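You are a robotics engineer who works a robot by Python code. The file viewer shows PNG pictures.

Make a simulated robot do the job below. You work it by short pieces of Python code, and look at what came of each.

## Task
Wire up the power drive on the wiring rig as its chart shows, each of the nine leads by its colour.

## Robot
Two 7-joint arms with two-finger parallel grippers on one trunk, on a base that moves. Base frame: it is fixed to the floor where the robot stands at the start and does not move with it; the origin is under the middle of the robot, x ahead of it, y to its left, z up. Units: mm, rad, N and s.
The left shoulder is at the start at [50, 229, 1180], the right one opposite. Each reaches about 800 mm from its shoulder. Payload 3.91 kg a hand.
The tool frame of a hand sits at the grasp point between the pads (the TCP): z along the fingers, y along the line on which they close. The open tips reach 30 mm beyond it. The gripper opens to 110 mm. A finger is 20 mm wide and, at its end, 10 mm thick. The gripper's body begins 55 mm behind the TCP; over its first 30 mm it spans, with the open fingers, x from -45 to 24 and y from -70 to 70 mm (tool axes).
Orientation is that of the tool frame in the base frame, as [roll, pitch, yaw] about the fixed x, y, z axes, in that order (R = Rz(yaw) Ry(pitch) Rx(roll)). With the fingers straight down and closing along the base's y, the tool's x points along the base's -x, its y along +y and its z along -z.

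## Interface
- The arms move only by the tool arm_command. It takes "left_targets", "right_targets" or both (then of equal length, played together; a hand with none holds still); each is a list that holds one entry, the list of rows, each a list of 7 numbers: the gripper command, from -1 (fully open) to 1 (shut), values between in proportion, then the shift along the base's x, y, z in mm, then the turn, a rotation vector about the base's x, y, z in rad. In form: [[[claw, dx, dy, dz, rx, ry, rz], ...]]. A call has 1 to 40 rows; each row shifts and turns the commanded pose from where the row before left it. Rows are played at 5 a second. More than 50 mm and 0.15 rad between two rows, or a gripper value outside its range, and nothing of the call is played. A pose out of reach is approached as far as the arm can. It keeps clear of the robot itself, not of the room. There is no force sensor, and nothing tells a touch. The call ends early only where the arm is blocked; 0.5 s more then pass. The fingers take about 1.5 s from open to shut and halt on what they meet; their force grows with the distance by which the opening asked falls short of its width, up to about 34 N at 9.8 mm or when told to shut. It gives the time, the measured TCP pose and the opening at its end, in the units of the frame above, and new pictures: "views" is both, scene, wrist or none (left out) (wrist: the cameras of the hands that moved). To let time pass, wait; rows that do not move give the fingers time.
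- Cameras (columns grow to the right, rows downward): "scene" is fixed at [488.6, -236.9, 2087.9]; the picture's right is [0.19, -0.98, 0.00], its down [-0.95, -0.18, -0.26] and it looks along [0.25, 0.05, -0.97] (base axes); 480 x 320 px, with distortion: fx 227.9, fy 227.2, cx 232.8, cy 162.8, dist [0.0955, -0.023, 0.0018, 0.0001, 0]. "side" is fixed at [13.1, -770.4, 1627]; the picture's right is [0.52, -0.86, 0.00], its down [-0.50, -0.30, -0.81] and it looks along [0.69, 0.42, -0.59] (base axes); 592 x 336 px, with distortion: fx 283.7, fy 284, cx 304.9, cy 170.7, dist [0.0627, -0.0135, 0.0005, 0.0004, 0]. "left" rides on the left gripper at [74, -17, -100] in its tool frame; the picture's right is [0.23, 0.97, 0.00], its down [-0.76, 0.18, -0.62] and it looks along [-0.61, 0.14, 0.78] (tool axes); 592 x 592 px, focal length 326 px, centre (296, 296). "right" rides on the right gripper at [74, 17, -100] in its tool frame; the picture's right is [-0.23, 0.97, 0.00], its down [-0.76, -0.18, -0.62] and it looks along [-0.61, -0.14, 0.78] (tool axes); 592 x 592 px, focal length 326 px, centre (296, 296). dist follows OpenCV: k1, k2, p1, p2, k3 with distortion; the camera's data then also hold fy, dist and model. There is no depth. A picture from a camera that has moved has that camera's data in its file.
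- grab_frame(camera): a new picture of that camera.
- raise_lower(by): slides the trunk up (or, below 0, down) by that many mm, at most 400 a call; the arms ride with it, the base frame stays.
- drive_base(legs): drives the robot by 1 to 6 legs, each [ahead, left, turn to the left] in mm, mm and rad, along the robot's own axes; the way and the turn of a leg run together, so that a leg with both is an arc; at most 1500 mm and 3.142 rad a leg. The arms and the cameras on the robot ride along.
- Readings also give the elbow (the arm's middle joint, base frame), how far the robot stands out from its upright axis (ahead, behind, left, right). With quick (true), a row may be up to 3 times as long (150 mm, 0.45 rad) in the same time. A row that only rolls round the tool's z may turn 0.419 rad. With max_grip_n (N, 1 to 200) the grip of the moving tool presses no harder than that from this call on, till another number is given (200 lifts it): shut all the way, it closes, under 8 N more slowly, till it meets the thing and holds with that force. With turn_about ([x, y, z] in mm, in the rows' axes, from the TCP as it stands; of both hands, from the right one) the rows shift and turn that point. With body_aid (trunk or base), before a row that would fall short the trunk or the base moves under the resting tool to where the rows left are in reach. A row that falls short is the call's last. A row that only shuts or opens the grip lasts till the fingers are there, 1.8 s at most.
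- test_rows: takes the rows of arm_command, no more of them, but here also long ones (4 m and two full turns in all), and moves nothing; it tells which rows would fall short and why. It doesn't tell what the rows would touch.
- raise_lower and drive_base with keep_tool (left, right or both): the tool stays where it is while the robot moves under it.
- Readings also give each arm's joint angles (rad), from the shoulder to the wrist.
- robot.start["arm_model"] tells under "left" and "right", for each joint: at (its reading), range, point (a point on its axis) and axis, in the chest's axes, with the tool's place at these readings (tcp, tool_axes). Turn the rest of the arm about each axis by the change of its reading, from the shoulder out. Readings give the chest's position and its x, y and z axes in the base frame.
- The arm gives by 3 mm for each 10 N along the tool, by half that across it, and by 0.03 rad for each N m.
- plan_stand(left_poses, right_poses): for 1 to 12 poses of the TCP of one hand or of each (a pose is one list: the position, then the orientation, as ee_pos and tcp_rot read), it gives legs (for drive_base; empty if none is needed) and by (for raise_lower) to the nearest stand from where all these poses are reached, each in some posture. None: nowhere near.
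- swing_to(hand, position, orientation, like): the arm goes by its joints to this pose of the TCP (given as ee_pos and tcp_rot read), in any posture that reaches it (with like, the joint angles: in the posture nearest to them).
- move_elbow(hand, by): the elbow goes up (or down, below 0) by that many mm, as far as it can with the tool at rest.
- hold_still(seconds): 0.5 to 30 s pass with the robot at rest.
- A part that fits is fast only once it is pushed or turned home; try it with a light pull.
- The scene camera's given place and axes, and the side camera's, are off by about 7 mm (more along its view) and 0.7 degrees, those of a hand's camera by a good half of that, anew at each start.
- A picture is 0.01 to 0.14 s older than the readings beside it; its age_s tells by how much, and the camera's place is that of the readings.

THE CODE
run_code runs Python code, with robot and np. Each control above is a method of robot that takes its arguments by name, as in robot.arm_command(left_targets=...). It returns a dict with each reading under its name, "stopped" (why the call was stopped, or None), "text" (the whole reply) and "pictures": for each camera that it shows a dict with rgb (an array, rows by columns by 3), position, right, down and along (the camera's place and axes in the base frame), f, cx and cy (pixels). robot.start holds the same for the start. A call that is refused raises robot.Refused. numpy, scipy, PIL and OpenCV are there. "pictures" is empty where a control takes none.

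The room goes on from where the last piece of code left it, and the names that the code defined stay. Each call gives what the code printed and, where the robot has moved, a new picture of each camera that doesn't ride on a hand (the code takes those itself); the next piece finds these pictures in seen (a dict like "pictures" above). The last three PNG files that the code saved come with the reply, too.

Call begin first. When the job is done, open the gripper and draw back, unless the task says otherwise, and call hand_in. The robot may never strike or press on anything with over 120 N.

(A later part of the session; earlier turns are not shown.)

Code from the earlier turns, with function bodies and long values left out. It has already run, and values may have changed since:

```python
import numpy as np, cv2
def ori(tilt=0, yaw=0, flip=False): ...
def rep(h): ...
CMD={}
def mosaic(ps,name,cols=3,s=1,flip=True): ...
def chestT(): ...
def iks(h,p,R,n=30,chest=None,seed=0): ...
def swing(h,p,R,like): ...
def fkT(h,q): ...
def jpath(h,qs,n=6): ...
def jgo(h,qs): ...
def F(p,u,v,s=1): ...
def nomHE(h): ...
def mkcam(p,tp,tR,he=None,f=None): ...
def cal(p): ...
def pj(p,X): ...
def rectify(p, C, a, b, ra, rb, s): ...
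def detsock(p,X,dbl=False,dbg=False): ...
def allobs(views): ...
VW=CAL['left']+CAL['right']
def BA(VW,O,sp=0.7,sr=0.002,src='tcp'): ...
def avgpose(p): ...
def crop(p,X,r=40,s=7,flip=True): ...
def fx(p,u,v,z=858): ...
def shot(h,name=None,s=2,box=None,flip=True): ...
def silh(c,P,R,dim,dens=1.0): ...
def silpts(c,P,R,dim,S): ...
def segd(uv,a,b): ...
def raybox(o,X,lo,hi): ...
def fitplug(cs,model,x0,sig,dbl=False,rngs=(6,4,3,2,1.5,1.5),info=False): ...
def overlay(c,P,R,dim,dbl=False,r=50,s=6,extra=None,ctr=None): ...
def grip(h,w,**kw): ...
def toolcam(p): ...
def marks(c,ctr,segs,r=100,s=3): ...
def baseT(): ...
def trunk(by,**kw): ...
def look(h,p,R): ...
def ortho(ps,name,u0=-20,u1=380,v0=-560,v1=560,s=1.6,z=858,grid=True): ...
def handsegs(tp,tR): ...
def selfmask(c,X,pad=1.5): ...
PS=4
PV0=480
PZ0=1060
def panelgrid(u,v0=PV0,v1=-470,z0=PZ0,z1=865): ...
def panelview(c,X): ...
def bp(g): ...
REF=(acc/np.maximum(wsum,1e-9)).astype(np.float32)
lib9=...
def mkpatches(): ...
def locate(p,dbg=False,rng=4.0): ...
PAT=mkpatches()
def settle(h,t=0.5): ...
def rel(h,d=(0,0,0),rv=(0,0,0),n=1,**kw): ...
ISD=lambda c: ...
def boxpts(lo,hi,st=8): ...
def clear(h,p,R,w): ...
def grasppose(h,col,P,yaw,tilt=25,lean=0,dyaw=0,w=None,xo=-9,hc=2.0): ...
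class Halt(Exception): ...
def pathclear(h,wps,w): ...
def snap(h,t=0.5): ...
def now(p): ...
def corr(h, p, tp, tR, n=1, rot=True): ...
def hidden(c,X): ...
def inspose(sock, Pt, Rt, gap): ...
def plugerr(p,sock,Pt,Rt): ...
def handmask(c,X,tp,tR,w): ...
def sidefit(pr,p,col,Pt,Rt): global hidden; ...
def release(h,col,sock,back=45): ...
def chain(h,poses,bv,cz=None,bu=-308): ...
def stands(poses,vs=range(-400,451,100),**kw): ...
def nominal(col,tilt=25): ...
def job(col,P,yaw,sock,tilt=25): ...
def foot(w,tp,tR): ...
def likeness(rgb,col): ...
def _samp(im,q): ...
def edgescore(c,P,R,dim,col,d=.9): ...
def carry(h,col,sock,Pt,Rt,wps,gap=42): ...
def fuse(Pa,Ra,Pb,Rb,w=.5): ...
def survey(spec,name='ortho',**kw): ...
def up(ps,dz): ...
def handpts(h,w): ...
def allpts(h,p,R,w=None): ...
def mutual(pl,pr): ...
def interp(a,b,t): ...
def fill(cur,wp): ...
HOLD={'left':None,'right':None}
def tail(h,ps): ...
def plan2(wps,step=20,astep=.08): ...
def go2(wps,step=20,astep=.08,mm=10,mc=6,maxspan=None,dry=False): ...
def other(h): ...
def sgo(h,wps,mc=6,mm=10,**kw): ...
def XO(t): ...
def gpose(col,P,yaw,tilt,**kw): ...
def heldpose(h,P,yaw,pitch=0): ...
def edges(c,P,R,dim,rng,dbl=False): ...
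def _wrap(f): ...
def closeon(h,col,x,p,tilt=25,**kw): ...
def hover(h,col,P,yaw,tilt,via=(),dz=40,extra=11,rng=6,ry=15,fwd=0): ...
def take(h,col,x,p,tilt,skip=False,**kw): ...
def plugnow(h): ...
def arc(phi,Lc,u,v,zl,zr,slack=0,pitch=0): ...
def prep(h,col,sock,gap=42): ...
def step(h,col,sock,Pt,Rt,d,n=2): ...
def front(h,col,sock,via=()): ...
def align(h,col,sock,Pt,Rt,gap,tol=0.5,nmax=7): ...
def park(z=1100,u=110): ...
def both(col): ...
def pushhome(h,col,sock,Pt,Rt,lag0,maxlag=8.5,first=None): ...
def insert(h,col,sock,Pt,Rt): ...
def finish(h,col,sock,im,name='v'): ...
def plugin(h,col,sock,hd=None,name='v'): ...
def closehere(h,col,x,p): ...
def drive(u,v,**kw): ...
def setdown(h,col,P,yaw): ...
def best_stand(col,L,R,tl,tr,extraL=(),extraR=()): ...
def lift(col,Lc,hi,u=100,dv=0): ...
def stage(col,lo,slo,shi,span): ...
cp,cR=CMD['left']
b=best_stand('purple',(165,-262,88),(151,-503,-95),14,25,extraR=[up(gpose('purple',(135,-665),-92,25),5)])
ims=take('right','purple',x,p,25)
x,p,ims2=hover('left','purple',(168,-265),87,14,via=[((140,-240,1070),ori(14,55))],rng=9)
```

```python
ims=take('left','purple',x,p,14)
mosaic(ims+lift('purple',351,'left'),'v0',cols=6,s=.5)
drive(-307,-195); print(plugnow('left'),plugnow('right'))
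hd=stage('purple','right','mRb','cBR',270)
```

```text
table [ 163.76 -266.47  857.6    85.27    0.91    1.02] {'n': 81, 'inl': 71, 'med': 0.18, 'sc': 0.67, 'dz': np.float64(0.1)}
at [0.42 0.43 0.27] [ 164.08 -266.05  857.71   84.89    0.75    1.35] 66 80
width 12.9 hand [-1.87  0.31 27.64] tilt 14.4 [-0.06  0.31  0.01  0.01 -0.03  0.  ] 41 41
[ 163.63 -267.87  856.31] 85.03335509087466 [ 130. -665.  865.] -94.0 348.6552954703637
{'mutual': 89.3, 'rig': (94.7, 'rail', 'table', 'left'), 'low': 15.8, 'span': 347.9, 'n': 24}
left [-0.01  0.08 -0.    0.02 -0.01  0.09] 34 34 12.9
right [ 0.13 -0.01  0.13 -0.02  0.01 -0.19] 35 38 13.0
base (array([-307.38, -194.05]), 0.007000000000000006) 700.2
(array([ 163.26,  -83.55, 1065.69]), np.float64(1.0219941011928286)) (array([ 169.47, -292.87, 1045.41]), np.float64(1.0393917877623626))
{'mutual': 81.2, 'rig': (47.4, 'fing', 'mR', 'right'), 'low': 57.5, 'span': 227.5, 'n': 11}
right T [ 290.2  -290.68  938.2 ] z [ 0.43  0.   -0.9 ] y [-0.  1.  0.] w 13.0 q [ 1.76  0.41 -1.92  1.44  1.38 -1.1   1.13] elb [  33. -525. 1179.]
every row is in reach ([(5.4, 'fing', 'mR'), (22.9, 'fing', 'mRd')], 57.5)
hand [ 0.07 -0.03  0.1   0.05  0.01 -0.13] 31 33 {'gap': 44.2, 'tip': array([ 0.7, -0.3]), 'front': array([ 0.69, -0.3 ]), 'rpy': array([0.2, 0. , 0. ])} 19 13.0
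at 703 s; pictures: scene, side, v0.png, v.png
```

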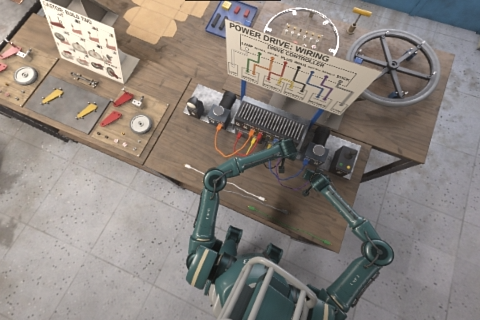

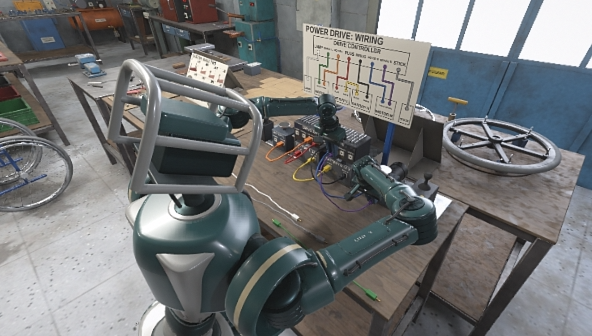

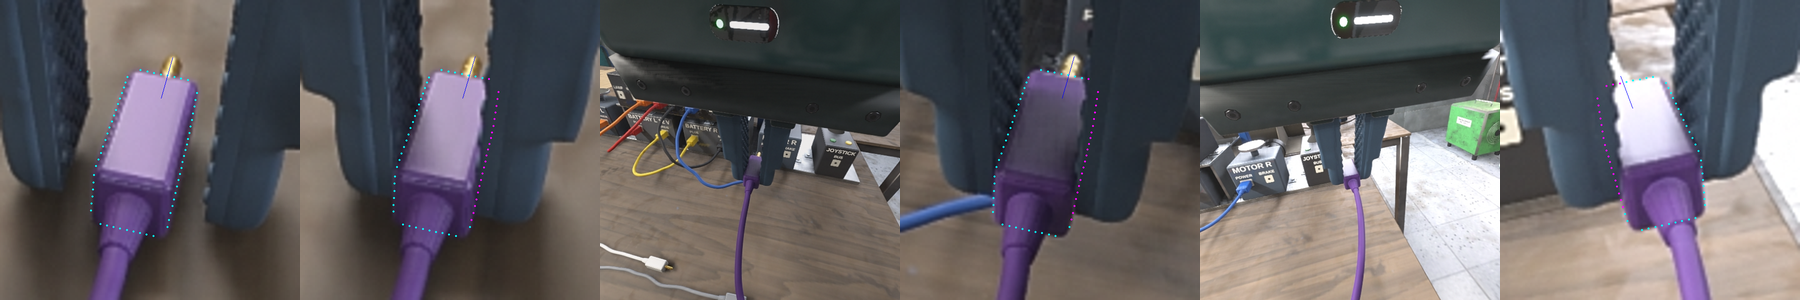

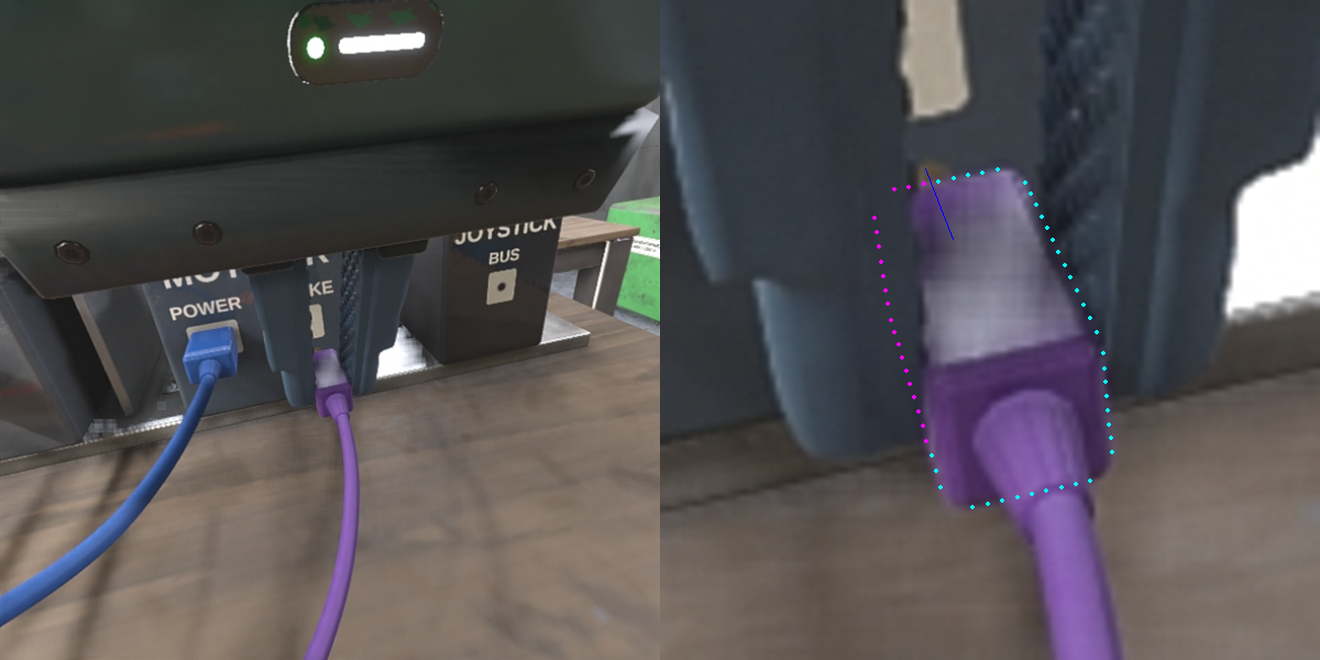

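```python
plugin('right','purple','mRb',HOLD['right'],'v0')
cp,cR=CMD['right']; sgo('right',[(cp+[-30,-50,50],None),((200,-470,1080),ori(15,0))])
hd=front('left','purple','cBR')
```

```text
gap 44.28 [ 0.8  -0.45] [0.2 0.  0.2] 19
   gap 17.17 [-1.06  0.39] [0.2 0.  0.1] 56
   gap 16.46 [-0.06  0.33] [0.2 0.  0.1] 55
  6.5 gap  10.16 tip [0.37 0.11] rpy [0.2 0.  0.1] slip [ 0.02 -0.04  0.14] lag [-1.6  0.4 -0.1] n 61
  4.0 gap   6.63 tip [0.39 0.12] rpy [ 0.1  0.  -0.1] slip [ 0.02 -0.02  0.16] lag [-2.   0.6 -0.1] n 67
  4.0 gap   5.24 tip [0.37 0.13] rpy [ 0.1  0.5 -0.1] slip [0.01 0.   0.15] lag [-4.4  0.6  0.2] n 67
  2.0 gap   4.35 tip [0.36 0.12] rpy [0.2 0.8 0.1] slip [ 0.   -0.02  0.13] lag [-5.4  0.4  0.4] n 67
  2.0 gap   1.16 tip [0.37 0.12] rpy [ 0.1  0.4 -0.1] slip [0.   0.01 0.14] lag [-4.4  0.6  0.2] n 67
  2.0 gap   0.35 tip [0.36 0.08] rpy [ 0.1  0.6 -0. ] slip [0.02 0.01 0.13] lag [-5.5  0.5  0.3] n 67
  2.0 gap   0.25 tip [0.38 0.04] rpy [-0.   0.8  0. ] slip [-0.    0.02  0.09] lag [-7.3  0.6  0.4] n 77
 -7.4 gap   0.42 tip [0.35 0.19] rpy [ 0.2 -0.1  0.1] slip [ 0.   -0.    0.11] lag [-0.4  0.4 -0.1] n 67
pull: moved 0.17 at -0.9
  1.2 gap   0.40 tip [0.35 0.16] rpy [0.2 0.  0.1] slip [0.02 0.03 0.14] lag [-1.6  0.3 -0.1] n 67
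seated [-0.14  0.23 -0.03 -0.11  0.32 -0.04] 53 58
after [-0.25  0.2  -0.03 -0.08  0.36 -0.39] 64 67
left T [ 304.87  -96.79 1033.3 ] z [ 0.24  0.   -0.97] y [-0.  1.  0.] w 12.9 q [ 1.88  0.26 -1.84  1.09  1.74 -1.38  0.8 ] elb [  32.  101. 1218.]
hand [-0.05  0.11 -0.02  0.07  0.   -0.16] 27 28 {'gap': 34.44, 'tip': array([ 0.15, -0.77]), 'front': array([ 0.17, -0.72]), 'rpy': array([ 0.2,  0.2, -0.1])} 95 12.9
at 723 s; pictures: scene, side, v0.png, v.png
```

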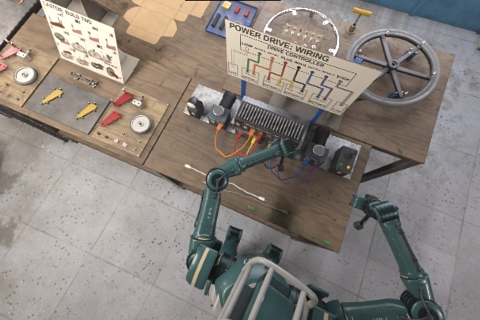

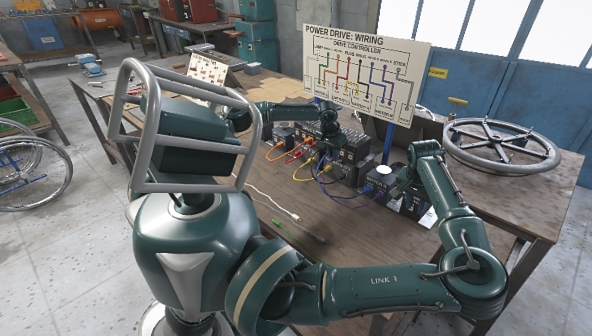

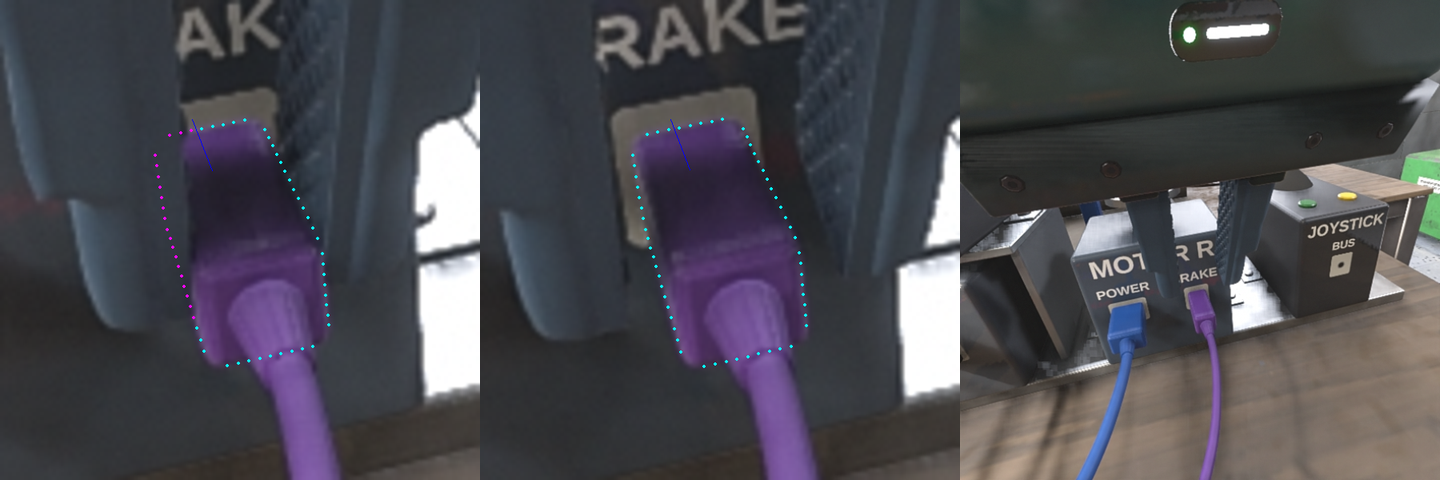

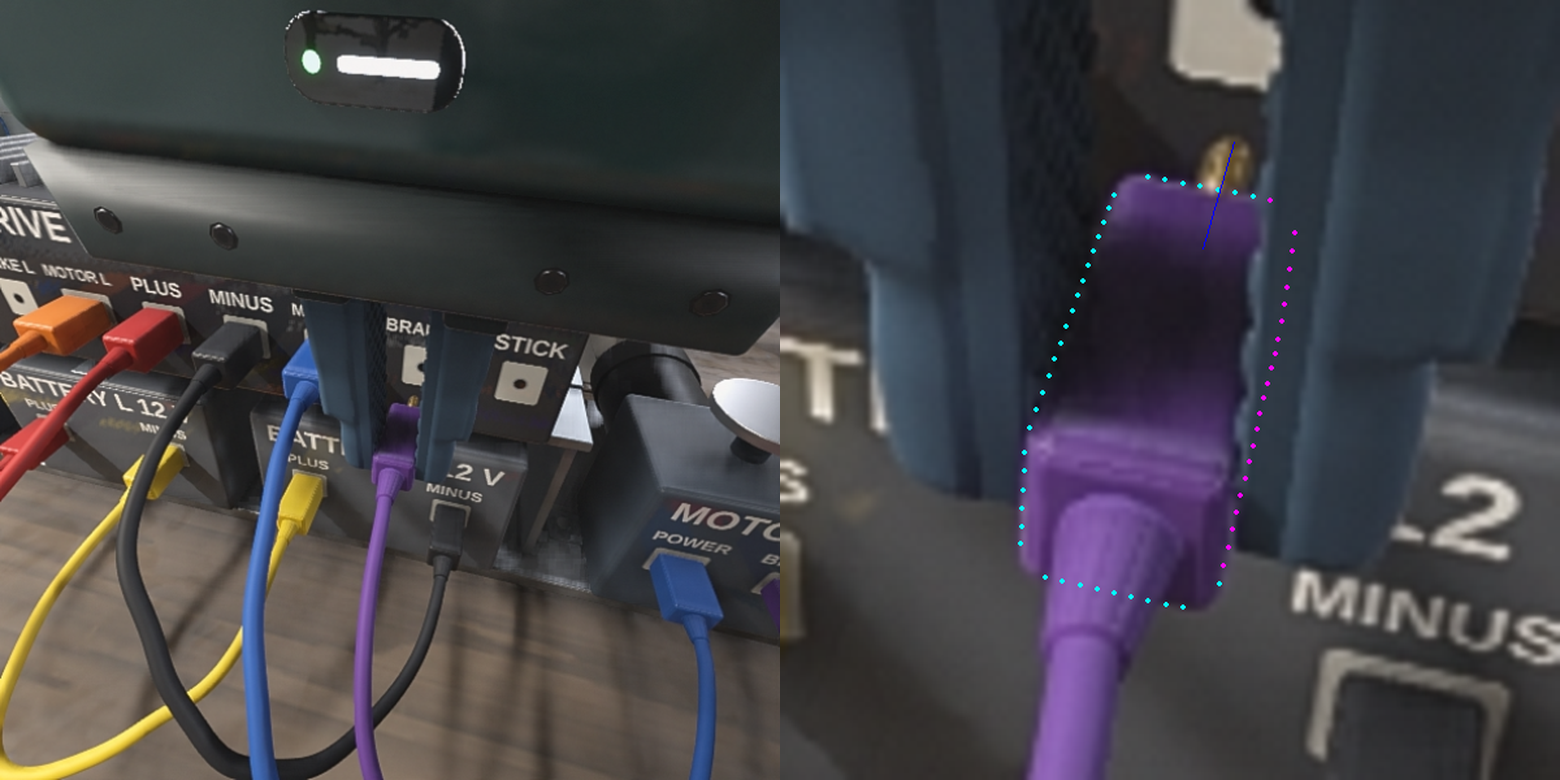

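```python
plugin('left','purple','cBR',HOLD['left'],'v0')
cp,cR=CMD['left']; sgo('left',[(cp+[-40,0,30],None)])
b=best_stand('grey',(41,197,92),(70,-243,-87),14,25)
park(); drive(*b)
x,p,ims=hover('left','grey',(41,197),92,14,via=[((60,230,1050),ori(14,50))]); mosaic(ims,'v'); rep('left')
```

```text
gap 34.4 [ 0.2  -0.68] [0.1 0.2 0.1] 96
   gap 18.16 [-0.22 -0.3 ] [0.1 0.3 0.1] 133
  6.5 gap  11.35 tip [0.52 0.71] rpy [0.1 0.3 0.1] slip [-0.14 -0.18  0.13] lag [0.2 0.6 0.2] n 192
  4.0 gap   8.47 tip [ 0.15 -0.21] rpy [-0.1  0.5 -0.1] slip [-0.17 -0.2   0.13] lag [-0.9  0.4 -0.6] n 189
  4.0 gap   5.37 tip [ 0.15 -0.28] rpy [-0.1  0.4  0. ] slip [-0.16 -0.2   0.15] lag [-1.8  0.4 -0.7] n 185
  2.0 gap   4.54 tip [ 0.14 -0.29] rpy [-0.1  0.8 -0.1] slip [-0.18 -0.18  0.11] lag [-2.8  0.4 -0.5] n 184
  2.0 gap   3.73 tip [ 0.13 -0.29] rpy [-0.   0.8 -0.1] slip [-0.18 -0.19  0.12] lag [-3.9  0.4 -0.4] n 205
  2.0 gap   0.67 tip [ 0.13 -0.31] rpy [-0.   0.8 -0. ] slip [-0.17 -0.19  0.13] lag [-2.9  0.4 -0.5] n 201
  2.0 gap  -0.51 tip [ 0.13 -0.32] rpy [-0.1  0.7 -0.1] slip [-0.16 -0.18  0.16] lag [-3.8  0.4 -0.5] n 198
  2.0 gap  -0.52 tip [ 0.13 -0.35] rpy [ 0.   1.  -0.1] slip [-0.19 -0.19  0.13] lag [-5.6  0.3 -0.4] n 200
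 -7.0 gap  -0.49 tip [ 0.14 -0.21] rpy [-0.2 -0.2 -0.1] slip [-0.17 -0.18  0.14] lag [ 0.8  0.5 -1. ] n 204
pull: moved 0.03 at -0.9
  1.2 gap  -0.49 tip [ 0.14 -0.22] rpy [-0.2 -0.1 -0.1] slip [-0.18 -0.18  0.12] lag [-0.4  0.5 -0.9] n 201
seated [-0.09  0.11  0.01 -1.03  0.24 -0.62] 50 58
after [-0.34  0.22 -0.01 -0.94  0.33 -0.21] 63 71
[(0.26, -390, -63.0, 0.26, 0.26), (0.25, -430, -103.0, 0.25, 0.25), (0.24, -390, -23.0, 0.25, 0.24), (0.24, -430, -63.0, 0.27, 0.24), (0.23, -430, -23.0, 0.29, 0.23)]
{'mutual': 282.9, 'rig': (79.4, 'fing', 'ctl', 'left'), 'low': 200.6, 'span': 0.0, 'n': 8}
base (array([-390.36,  -56.38]), 0.0020000000000000018) 745.4
grey [ 41.36 197.47 856.86  93.47  -0.     0.05] {'n': 74, 'inl': 56, 'med': 0.2, 'sc': 0.71, 'dz': np.float64(-0.3)}
left T [ 41.14 188.93 923.8 ] z [-0.01  0.24 -0.97] y [-1.   -0.03  0.  ] w 25.0 q [ 1.87  0.8  -2.03  1.9   1.58 -1.49  2.65] elb [-124.  380. 1193.]
at 751 s; pictures: scene, side, v0.png, v.png
```

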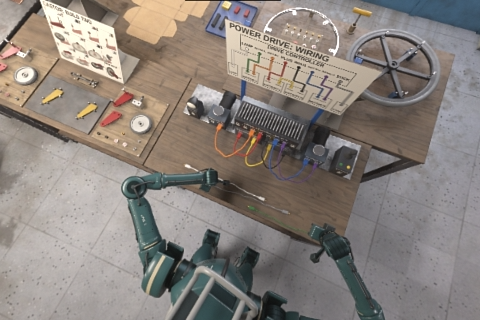

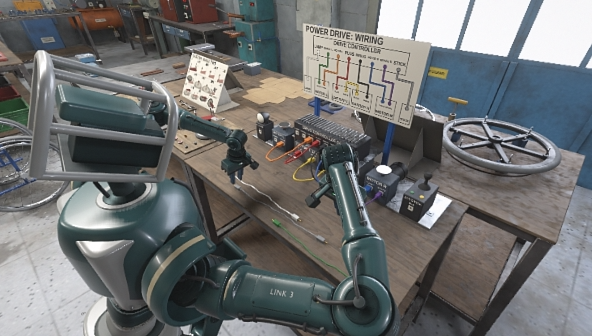

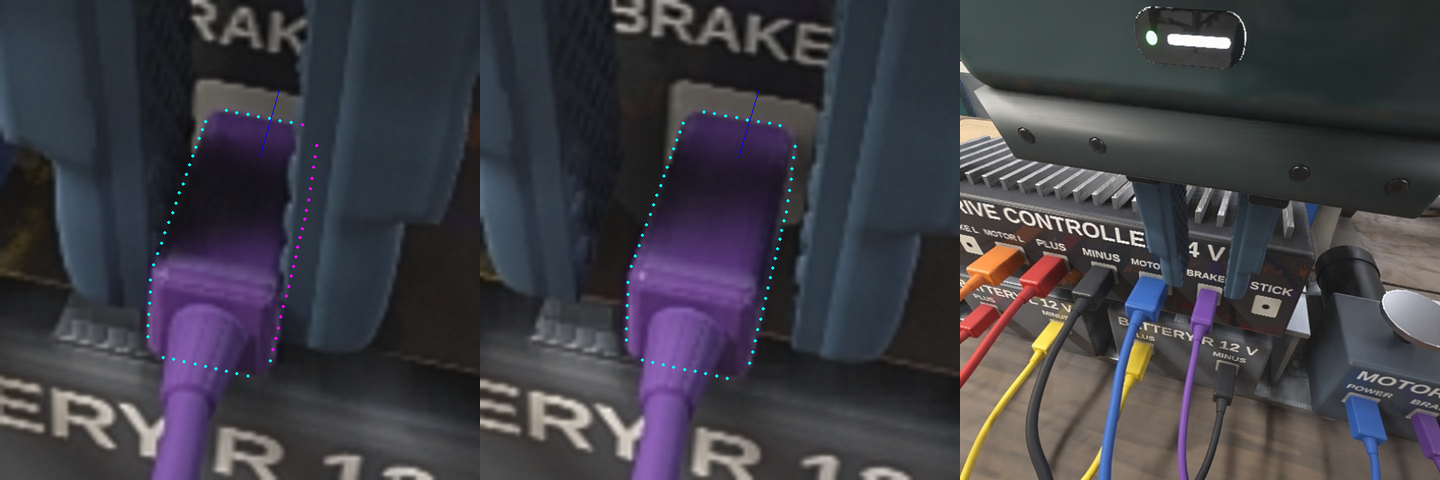

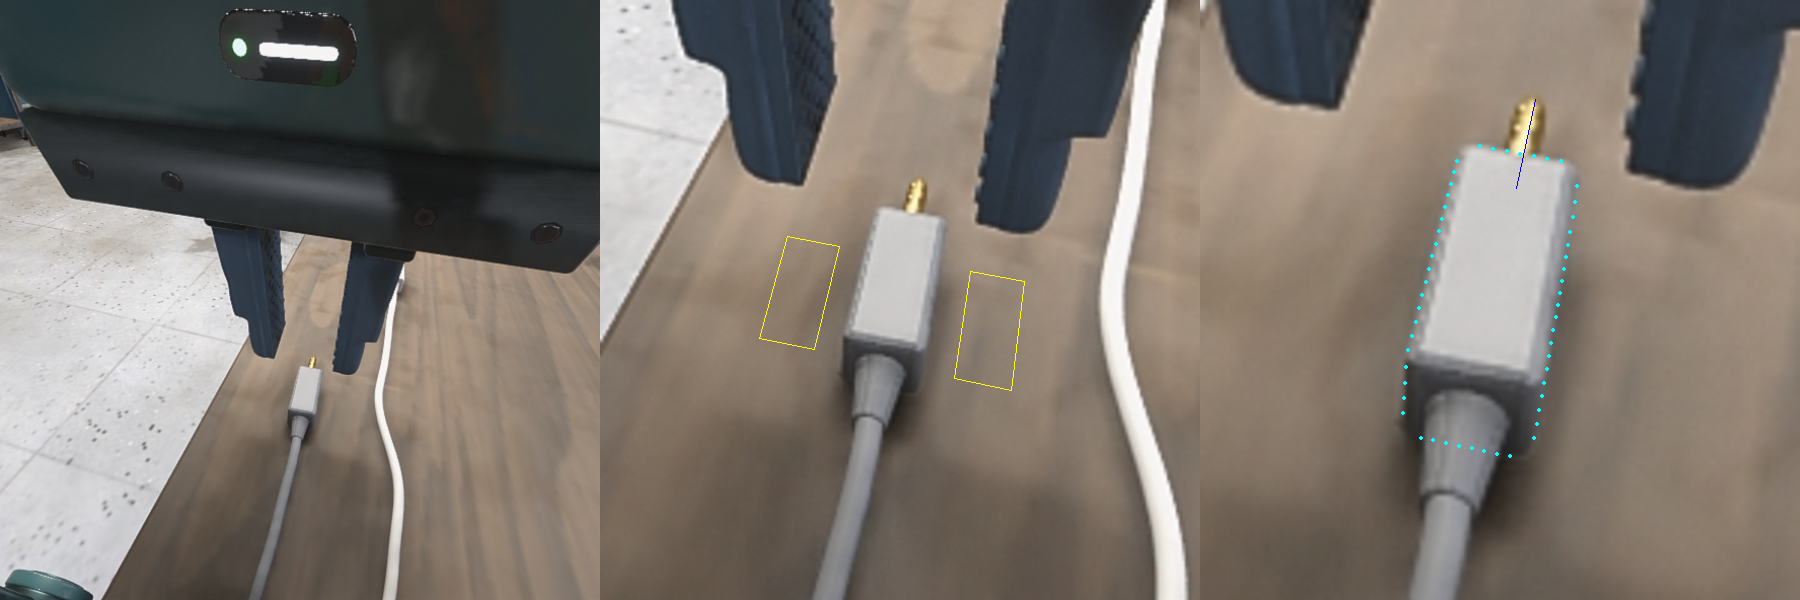

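```python
ims=take('left','grey',x,p,14)
x,p,ims2=hover('right','grey',(70,-243),-87,25,via=[((70,-300,1060),ori(20,-55))]); mosaic(ims+[ims[1]]+ims2,'v',cols=3,s=.9); rep('right')
```

```text
table [ 41.18 196.98 857.14  93.65  -0.05   1.21] {'n': 71, 'inl': 62, 'med': 0.13, 'sc': 0.6, 'dz': np.float64(-0.2)}
at [-0.06 -0.74  0.19] [ 40.78 196.68 857.09  93.53  -0.5    0.66] 67 74
width 12.8 hand [-2.42  0.23 28.22] tilt 13.5 [ 0.06  0.23  0.11 -0.03 -0.   -0.35] 45 46
grey [  69.28 -243.31  857.49  -86.41    1.69   -0.06] {'n': 76, 'inl': 73, 'med': 0.08, 'sc': 0.78, 'dz': np.float64(-0.1)}
right T [  66.58 -229.89  923.2 ] z [ 0.02 -0.42 -0.91] y [ 1.    0.05 -0.  ] w 24.8 q [ 1.83  0.44 -2.02  1.72  1.59 -1.61  2.74] elb [ -60. -402. 1198.]
at 761 s; pictures: scene, side, v.png
```

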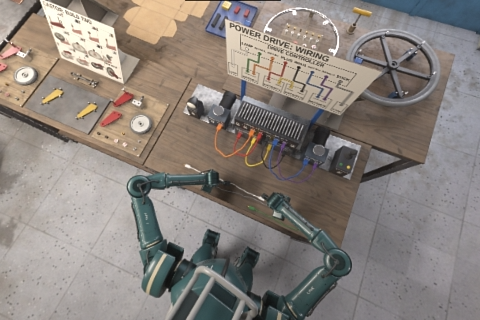

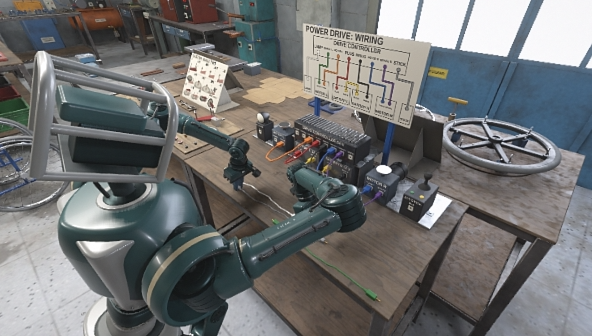

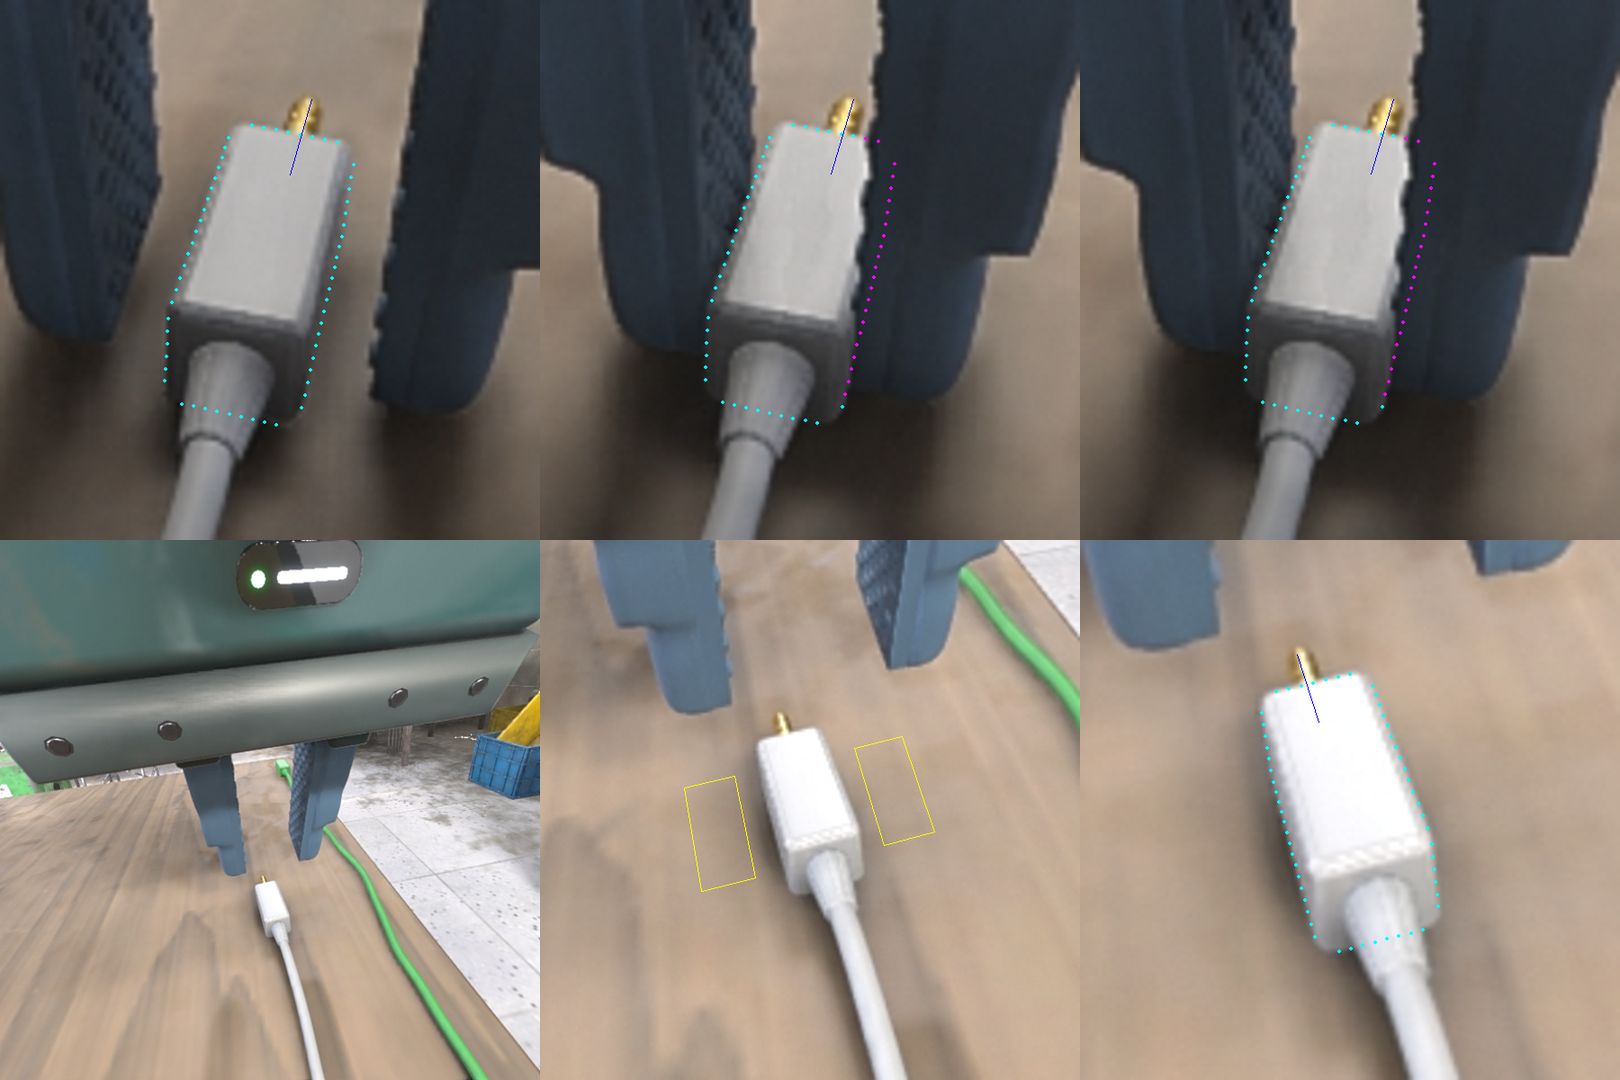

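```python
ims=take('right','grey',x,p,25)
mosaic(ims+lift('grey',391,'left',u=60),'v0',cols=6,s=.5)
drive(-307,-275); print(plugnow('left'),plugnow('right'))
hd=stage('grey','right','stick','cST',330)
```

```text
table [  70.47 -241.32  856.98  -86.35    1.4    -0.3 ] {'n': 75, 'inl': 68, 'med': 0.07, 'sc': 0.68, 'dz': np.float64(-0.6)}
at [-1.78 -1.7   1.82] [  69.47 -242.66  857.4   -86.26    1.08   -0.08] 66 75
width 12.7 hand [ 0.81  0.16 30.76] tilt 25.8 [ 0.03  0.16 -0.05 -0.17  0.04  0.04] 38 46
[ 43.28 196.32 858.26] 93.5308380665744 [  71.12 -242.86  856.74] -86.44914992321488 390.0616063476723
{'mutual': 114.9, 'rig': (89.0, 'rail', 'table', 'right'), 'low': 18.2, 'span': 389.3, 'n': 23}
left [ 0.14  0.16  0.12 -0.16  0.    0.28] 36 44 12.8
right [ 0.04  0.12  0.12  0.15 -0.11 -0.26] 29 45 12.7
base (array([-308.24, -278.68]), -0.0010000000000000009) 774.9
(array([ 165.57, -159.95, 1063.41]), np.float64(-0.13277302062606272)) (array([ 164.81, -391.01, 1043.85]), np.float64(-0.2410029064317227))
{'mutual': 118.6, 'rig': (47.6, 'fing', 'stick', 'right'), 'low': 58.8, 'span': 295.9, 'n': 11}
right T [ 294.65 -410.9   941.1 ] z [ 0.43 -0.   -0.9 ] y [0. 1. 0.] w 12.7 q [ 1.73  0.49 -1.87  1.47  1.33 -1.12  1.07] elb [  17. -638. 1167.]
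every row is in reach ([(5.6, 'fing', 'stick'), (47.7, 'box', 'stick')], 58.8)
hand [-0.07  0.    0.04 -0.05 -0.13 -0.05] 42 46 {'gap': 41.34, 'tip': array([-0.51,  1.51]), 'front': array([-0.46,  1.46]), 'rpy': array([-0.2, -0.2, -0.2])} 9 12.7
at 779 s; pictures: scene, side, v0.png, v.png
```

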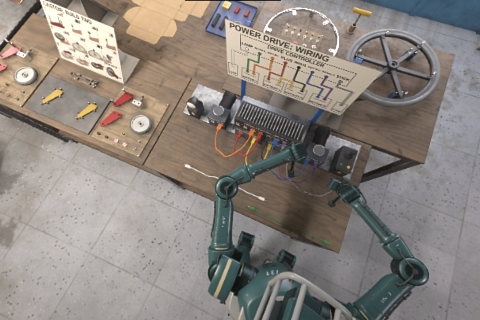

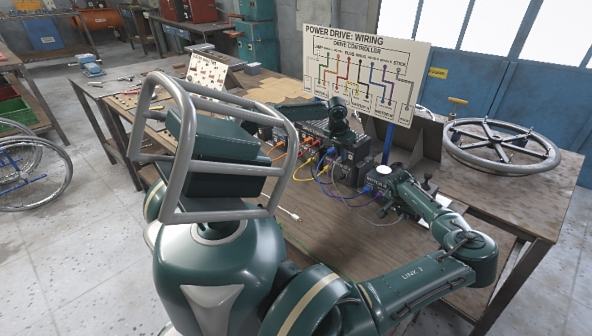

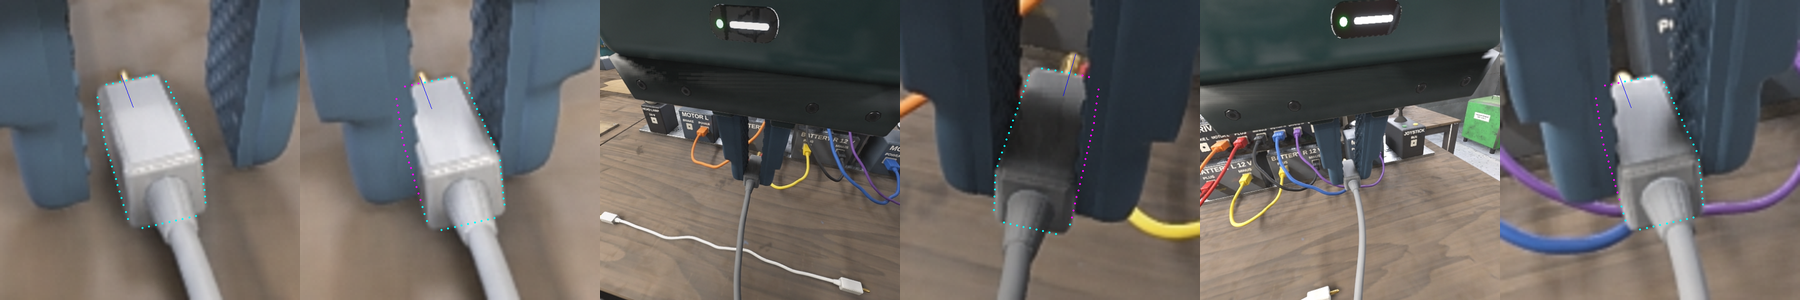

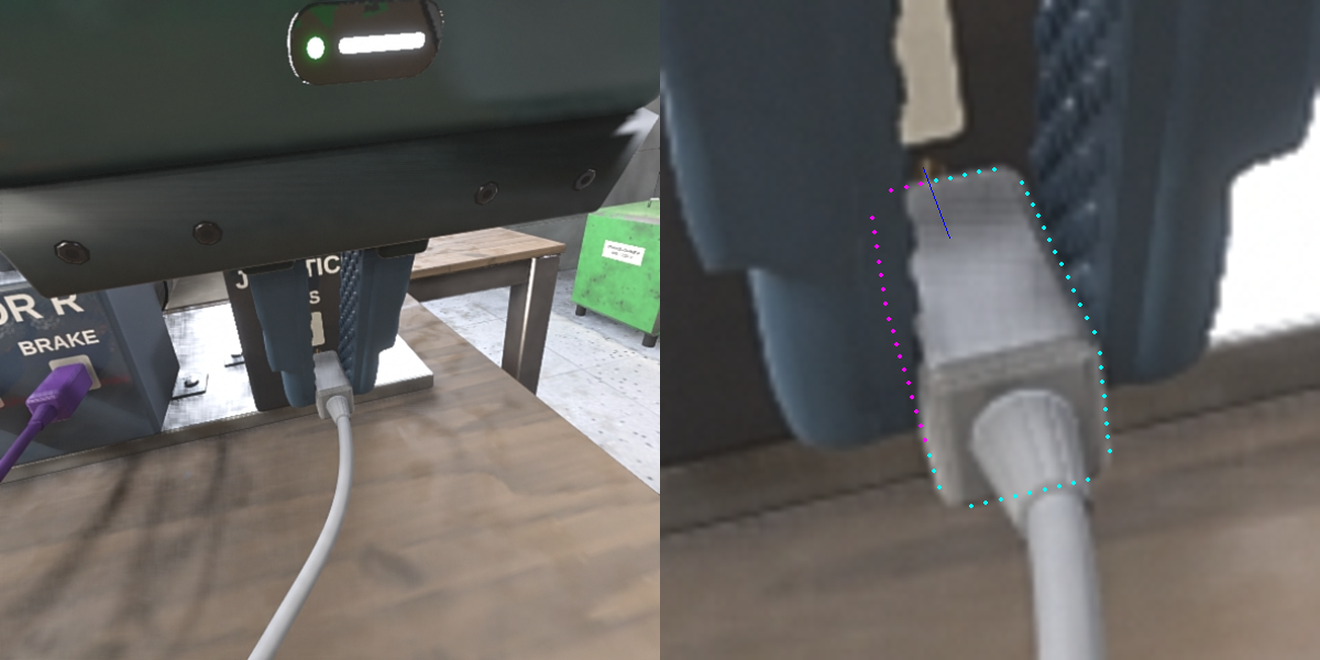

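```python
src=lib9.split('def locate')[1]; src='def locate'+src
src=src.replace("for dv,dz in((5,5),(5,-5),(-5,5),(-5,-5)): ok&=~selfmask(c,PX+[0,dv,dz],.5)","for dv,dz in((1,1),(1,-1),(-1,1),(-1,-1)): ok&=~selfmask(c,PX+np.outer(PAT[:,2]/PS-.3,[0,dv,dz]),.3)\n        if it==0: ok&=PAT[:,2]>20")
src=src.replace("ob=[]; o=np.arange(-hs-rg,hs+rg+1)/PS","ob=[]")
src=src.replace("i,j=PAT[k]; X=","i,j,hs=PAT[k]; o=np.arange(-hs-rg,hs+rg+1)/PS; X=")
src=src.replace("if len(ob)<4: p['loc']=None; p['cam']=c0; return dict(n=len(ob))","if len(ob)<4:\n            if it==0: continue\n            p['loc']=None; p['cam']=c0; return dict(n=len(ob))")
src=src.replace("enumerate((int(rng*PS),4))","enumerate((int(rng*PS),6))")
exec(src); lib17=src
def smallpatches():
    g=cv2.GaussianBlur(REF,(0,0),1.5); gy,gx=np.gradient(g); k=(20,20)
    a,b,c=cv2.blur(gx*gx,k),cv2.blur(gx*gy,k),cv2.blur(gy*gy,k); lam=(a+c)/2-np.sqrt(((a-c)/2)**2+b*b); out=[]
    for v0,v1,z0,z1 in[(458,401,890,956),(-380,-444,890,956),(331,238,890,958),(-219,-314,890,958)]:
        for v in np.arange(v0-3,v1+2.9,-2.5):
            for z in np.arange(z0+3,z1-2.9,2.5):
                i,j=int((PZ0-z)*PS),int((PV0-v)*PS)
                if lam[i,j]>35: out.append((i,j,12))
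    return np.array(out)
PAT0=PAT[:,:2]; PAT=np.r_[np.c_[PAT0,np.full(len(PAT0),22)],smallpatches()]; print(len(PAT))
p=snap('right'); print(p['inf'],plugerr(p,'stick',*HOLD['right']))
for q in VW[2::5]:
    q2=dict(q); inf=locate(q2); print(inf['n'],q2['cam']['position']-q['cam']['position'])
```

```text
1828
{'n': 40, 'med': 0.06, 'x': array([ 0.27, -0.73,  0.36,  0.32, -0.13,  0.59]), 'sd': array([0.19, 0.12, 0.15])} {'gap': 41.33, 'tip': array([-0.46,  1.26]), 'front': array([-0.43,  1.25]), 'rpy': array([-0.1, -0. , -0.1])}
656 [0.1  0.53 0.  ]
333 [ 0.06 -0.02  0.03]
515 [-0.23  0.05  0.05]
352 [0.24 0.04 0.06]
at 779 s; pictures: scene, side
```

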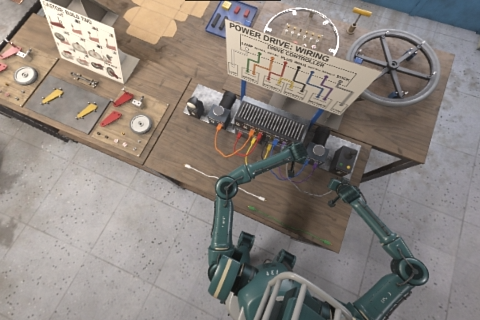

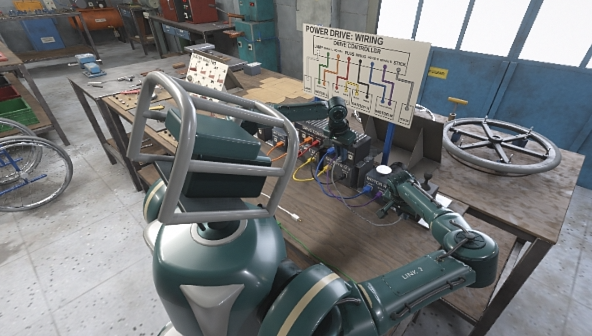

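```python
plugin('right','grey','stick',HOLD['right'],'v0')
cp,cR=CMD['right']; sgo('right',[(cp+[-40,-30,50],None),((190,-540,1080),ori(15,0))])
hd=front('left','grey','cST')
```

```text
gap 41.39 [-0.43  1.26] [-0.1 -0.  -0.1] 39
   gap 17.62 [ 0.38 -0.29] [-0.1  0.  -0.1] 60
  6.5 gap  10.22 tip [ 0.12 -0.55] rpy [-0.1  0.  -0. ] slip [-0.26  0.01  0.1 ] lag [ 1.2 -0.2  0.7] n 51
  4.0 gap   7.26 tip [ 0.12 -0.57] rpy [-0.1  0.2 -0.1] slip [-0.3   0.17 -0.13] lag [ 0.2 -0.2  0.8] n 49
  4.0 gap   5.06 tip [ 0.09 -0.56] rpy [-0.1  0.5 -0. ] slip [-0.31  0.21 -0.17] lag [-1.4 -0.3  1. ] n 50
  2.0 gap   3.83 tip [ 0.1 -0.6] rpy [-0.2  0.7 -0.2] slip [-0.29  0.18 -0.1 ] lag [-2.1 -0.1  1.2] n 48
  2.0 gap   3.54 tip [ 0.1  -0.64] rpy [-0.2  0.9 -0.2] slip [-0.29  0.19 -0.12] lag [-3.7 -0.1  1.2] n 48
  2.0 gap  -0.38 tip [ 0.07 -0.63] rpy [-0.1  0.7 -0. ] slip [-0.33  0.17 -0.17] lag [-1.9 -0.3  1.1] n 42
  2.0 gap  -0.35 tip [ 0.07 -0.63] rpy [-0.2  0.8 -0.1] slip [-0.3   0.19 -0.14] lag [-3.9 -0.2  1.2] n 42
 -5.7 gap  -0.43 tip [ 0.05 -0.59] rpy [0.  0.3 0.1] slip [-0.34  0.14 -0.16] lag [ 1.6 -0.4  0.9] n 42
pull: moved -0.08 at -1.4
  1.7 gap  -0.44 tip [ 0.04 -0.58] rpy [-0.   0.3  0. ] slip [-0.34  0.17 -0.2 ] lag [ 0.  -0.4  0.9] n 42
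seated [-0.41  0.18  0.02  0.27 -0.14 -0.02] 71 77
after [-0.25  0.09 -0.    1.6  -0.05 -0.49] 49 67
left T [ 302.61 -138.02 1035.7 ] z [ 0.23  0.   -0.97] y [-0.  1.  0.] w 12.8 q [ 1.84  0.39 -1.75  1.15  1.67 -1.43  0.75] elb [  25.   50. 1207.]
hand [ 0.08  0.14  0.11 -0.04 -0.04  0.12] 34 43 {'gap': 36.17, 'tip': array([0.95, 1.51]), 'front': array([0.98, 1.49]), 'rpy': array([-0. , -0.1, -0.1])} 276 12.8
at 798 s; pictures: scene, side, v0.png, v.png
```

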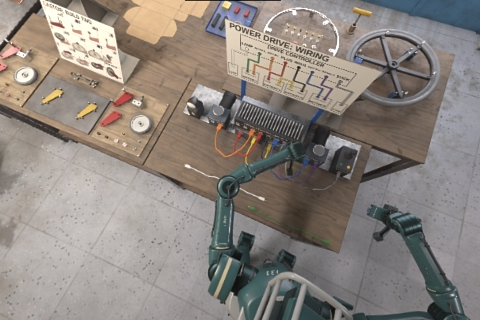

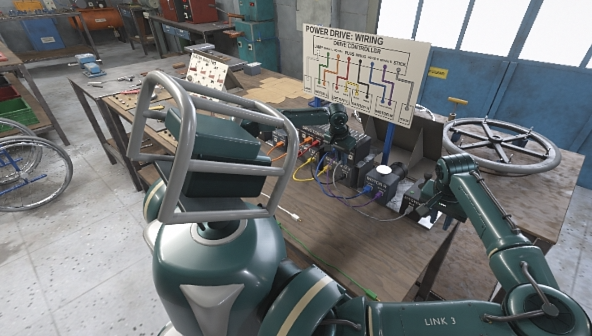

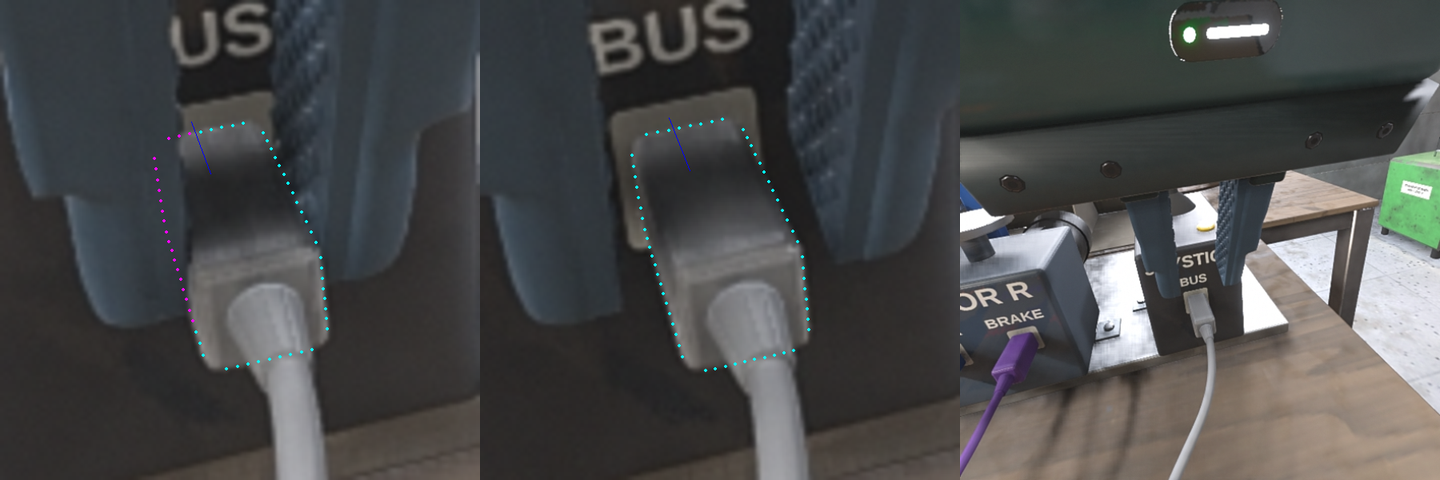

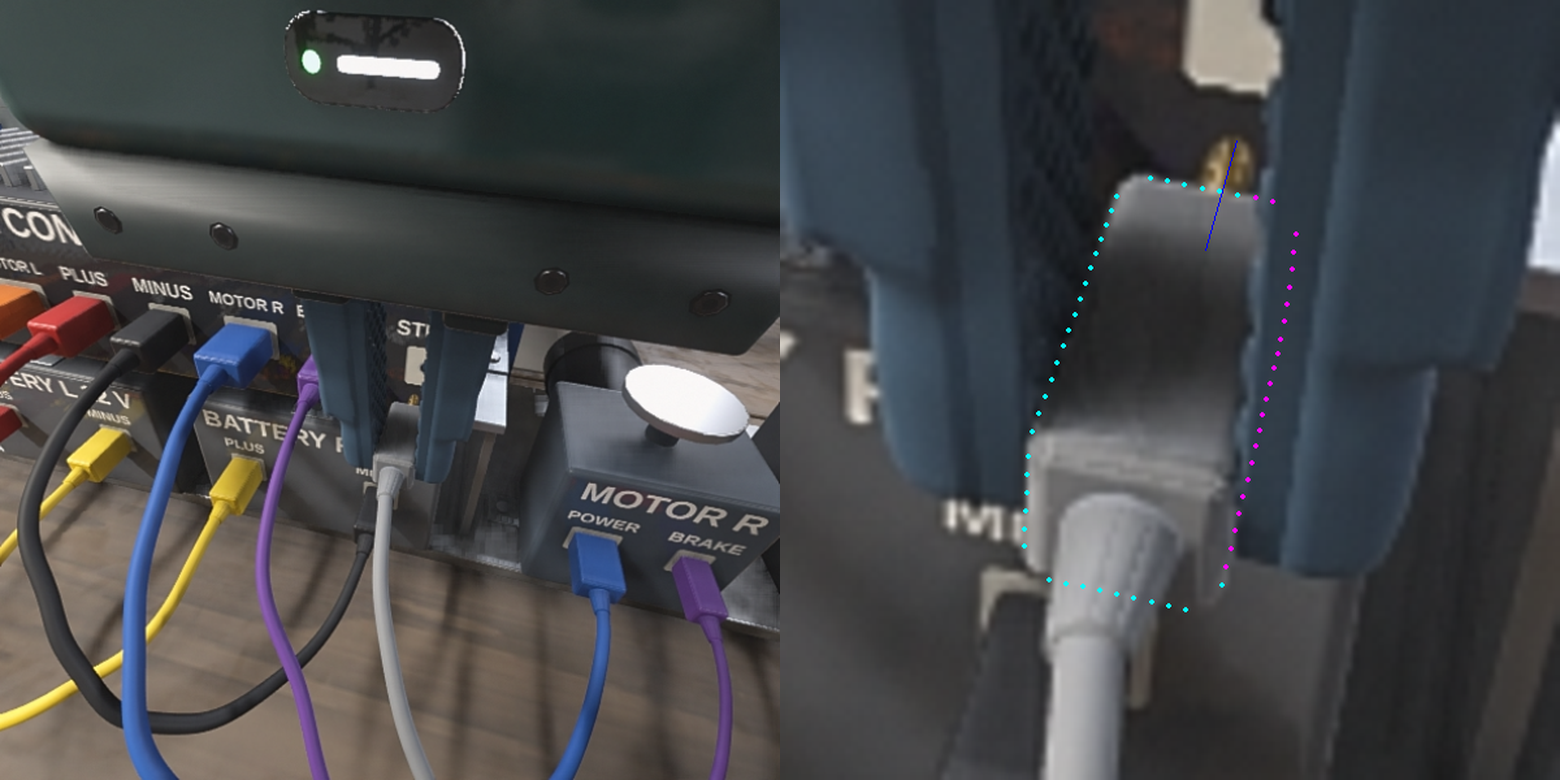

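```python
plugin('left','grey','cST',HOLD['left'],'v0')
```

```text
gap 36.23 [0.85 1.51] [ 0.  -0.  -0.2] 275
   gap 16.39 [-0.02 -1.16] [-0.   0.  -0.2] 266
   gap 16.92 [-1.14  0.15] [-0.  -0.  -0.2] 266
   gap 16.33 [ 0.15 -0.03] [-0.   0.  -0.2] 272
  6.5 gap  10.49 tip [ 0.02 -0.31] rpy [-0.1  0.1 -0.4] slip [ 0.01 -0.01  0.11] lag [-0.1  0.6  0.7] n 269
  4.0 gap   7.02 tip [-0.04 -0.36] rpy [-0.1  0.2 -0.3] slip [-0.03 -0.02  0.1 ] lag [-0.6  0.4  0.7] n 280
  4.0 gap   5.16 tip [-0.04 -0.36] rpy [-0.   0.5 -0.3] slip [0.08 0.09 0.05] lag [-2.6  0.4  0.9] n 269
  2.0 gap   4.16 tip [-0.07 -0.38] rpy [ 0.   0.8 -0.2] slip [0.09 0.1  0.03] lag [-3.5  0.3  1. ] n 264
  2.0 gap   0.88 tip [-0.05 -0.42] rpy [ 0.   0.7 -0.3] slip [-0.06  0.05  0.05] lag [-2.3  0.4  1. ] n 275
  2.0 gap  -0.31 tip [-0.06 -0.44] rpy [ 0.   0.6 -0.2] slip [ 0.13  0.28 -0.05] lag [-3.1  0.3  0.9] n 272
  2.0 gap  -0.33 tip [-0.05 -0.48] rpy [ 0.   0.9 -0.3] slip [ 0.06  0.26 -0.08] lag [-5.   0.4  1. ] n 266
 -6.9 gap  -0.32 tip [-0.05 -0.35] rpy [-0.2 -0.1 -0.3] slip [-0.13 -0.05  0.08] lag [1.5 0.5 0.5] n 289
pull: moved 0.01 at -1.0
  1.3 gap  -0.33 tip [-0.04 -0.4 ] rpy [-0.1  0.3 -0.3] slip [ 0.09  0.27 -0.07] lag [0.4 0.5 0.7] n 276
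seated [-0.41  0.22  0.01 -1.88  0.18  0.44] 61 78
after [-0.39  0.16  0.03 -2.12 -0.18  0.15] 54 70
at 817 s; pictures: scene, side, v0.png
```

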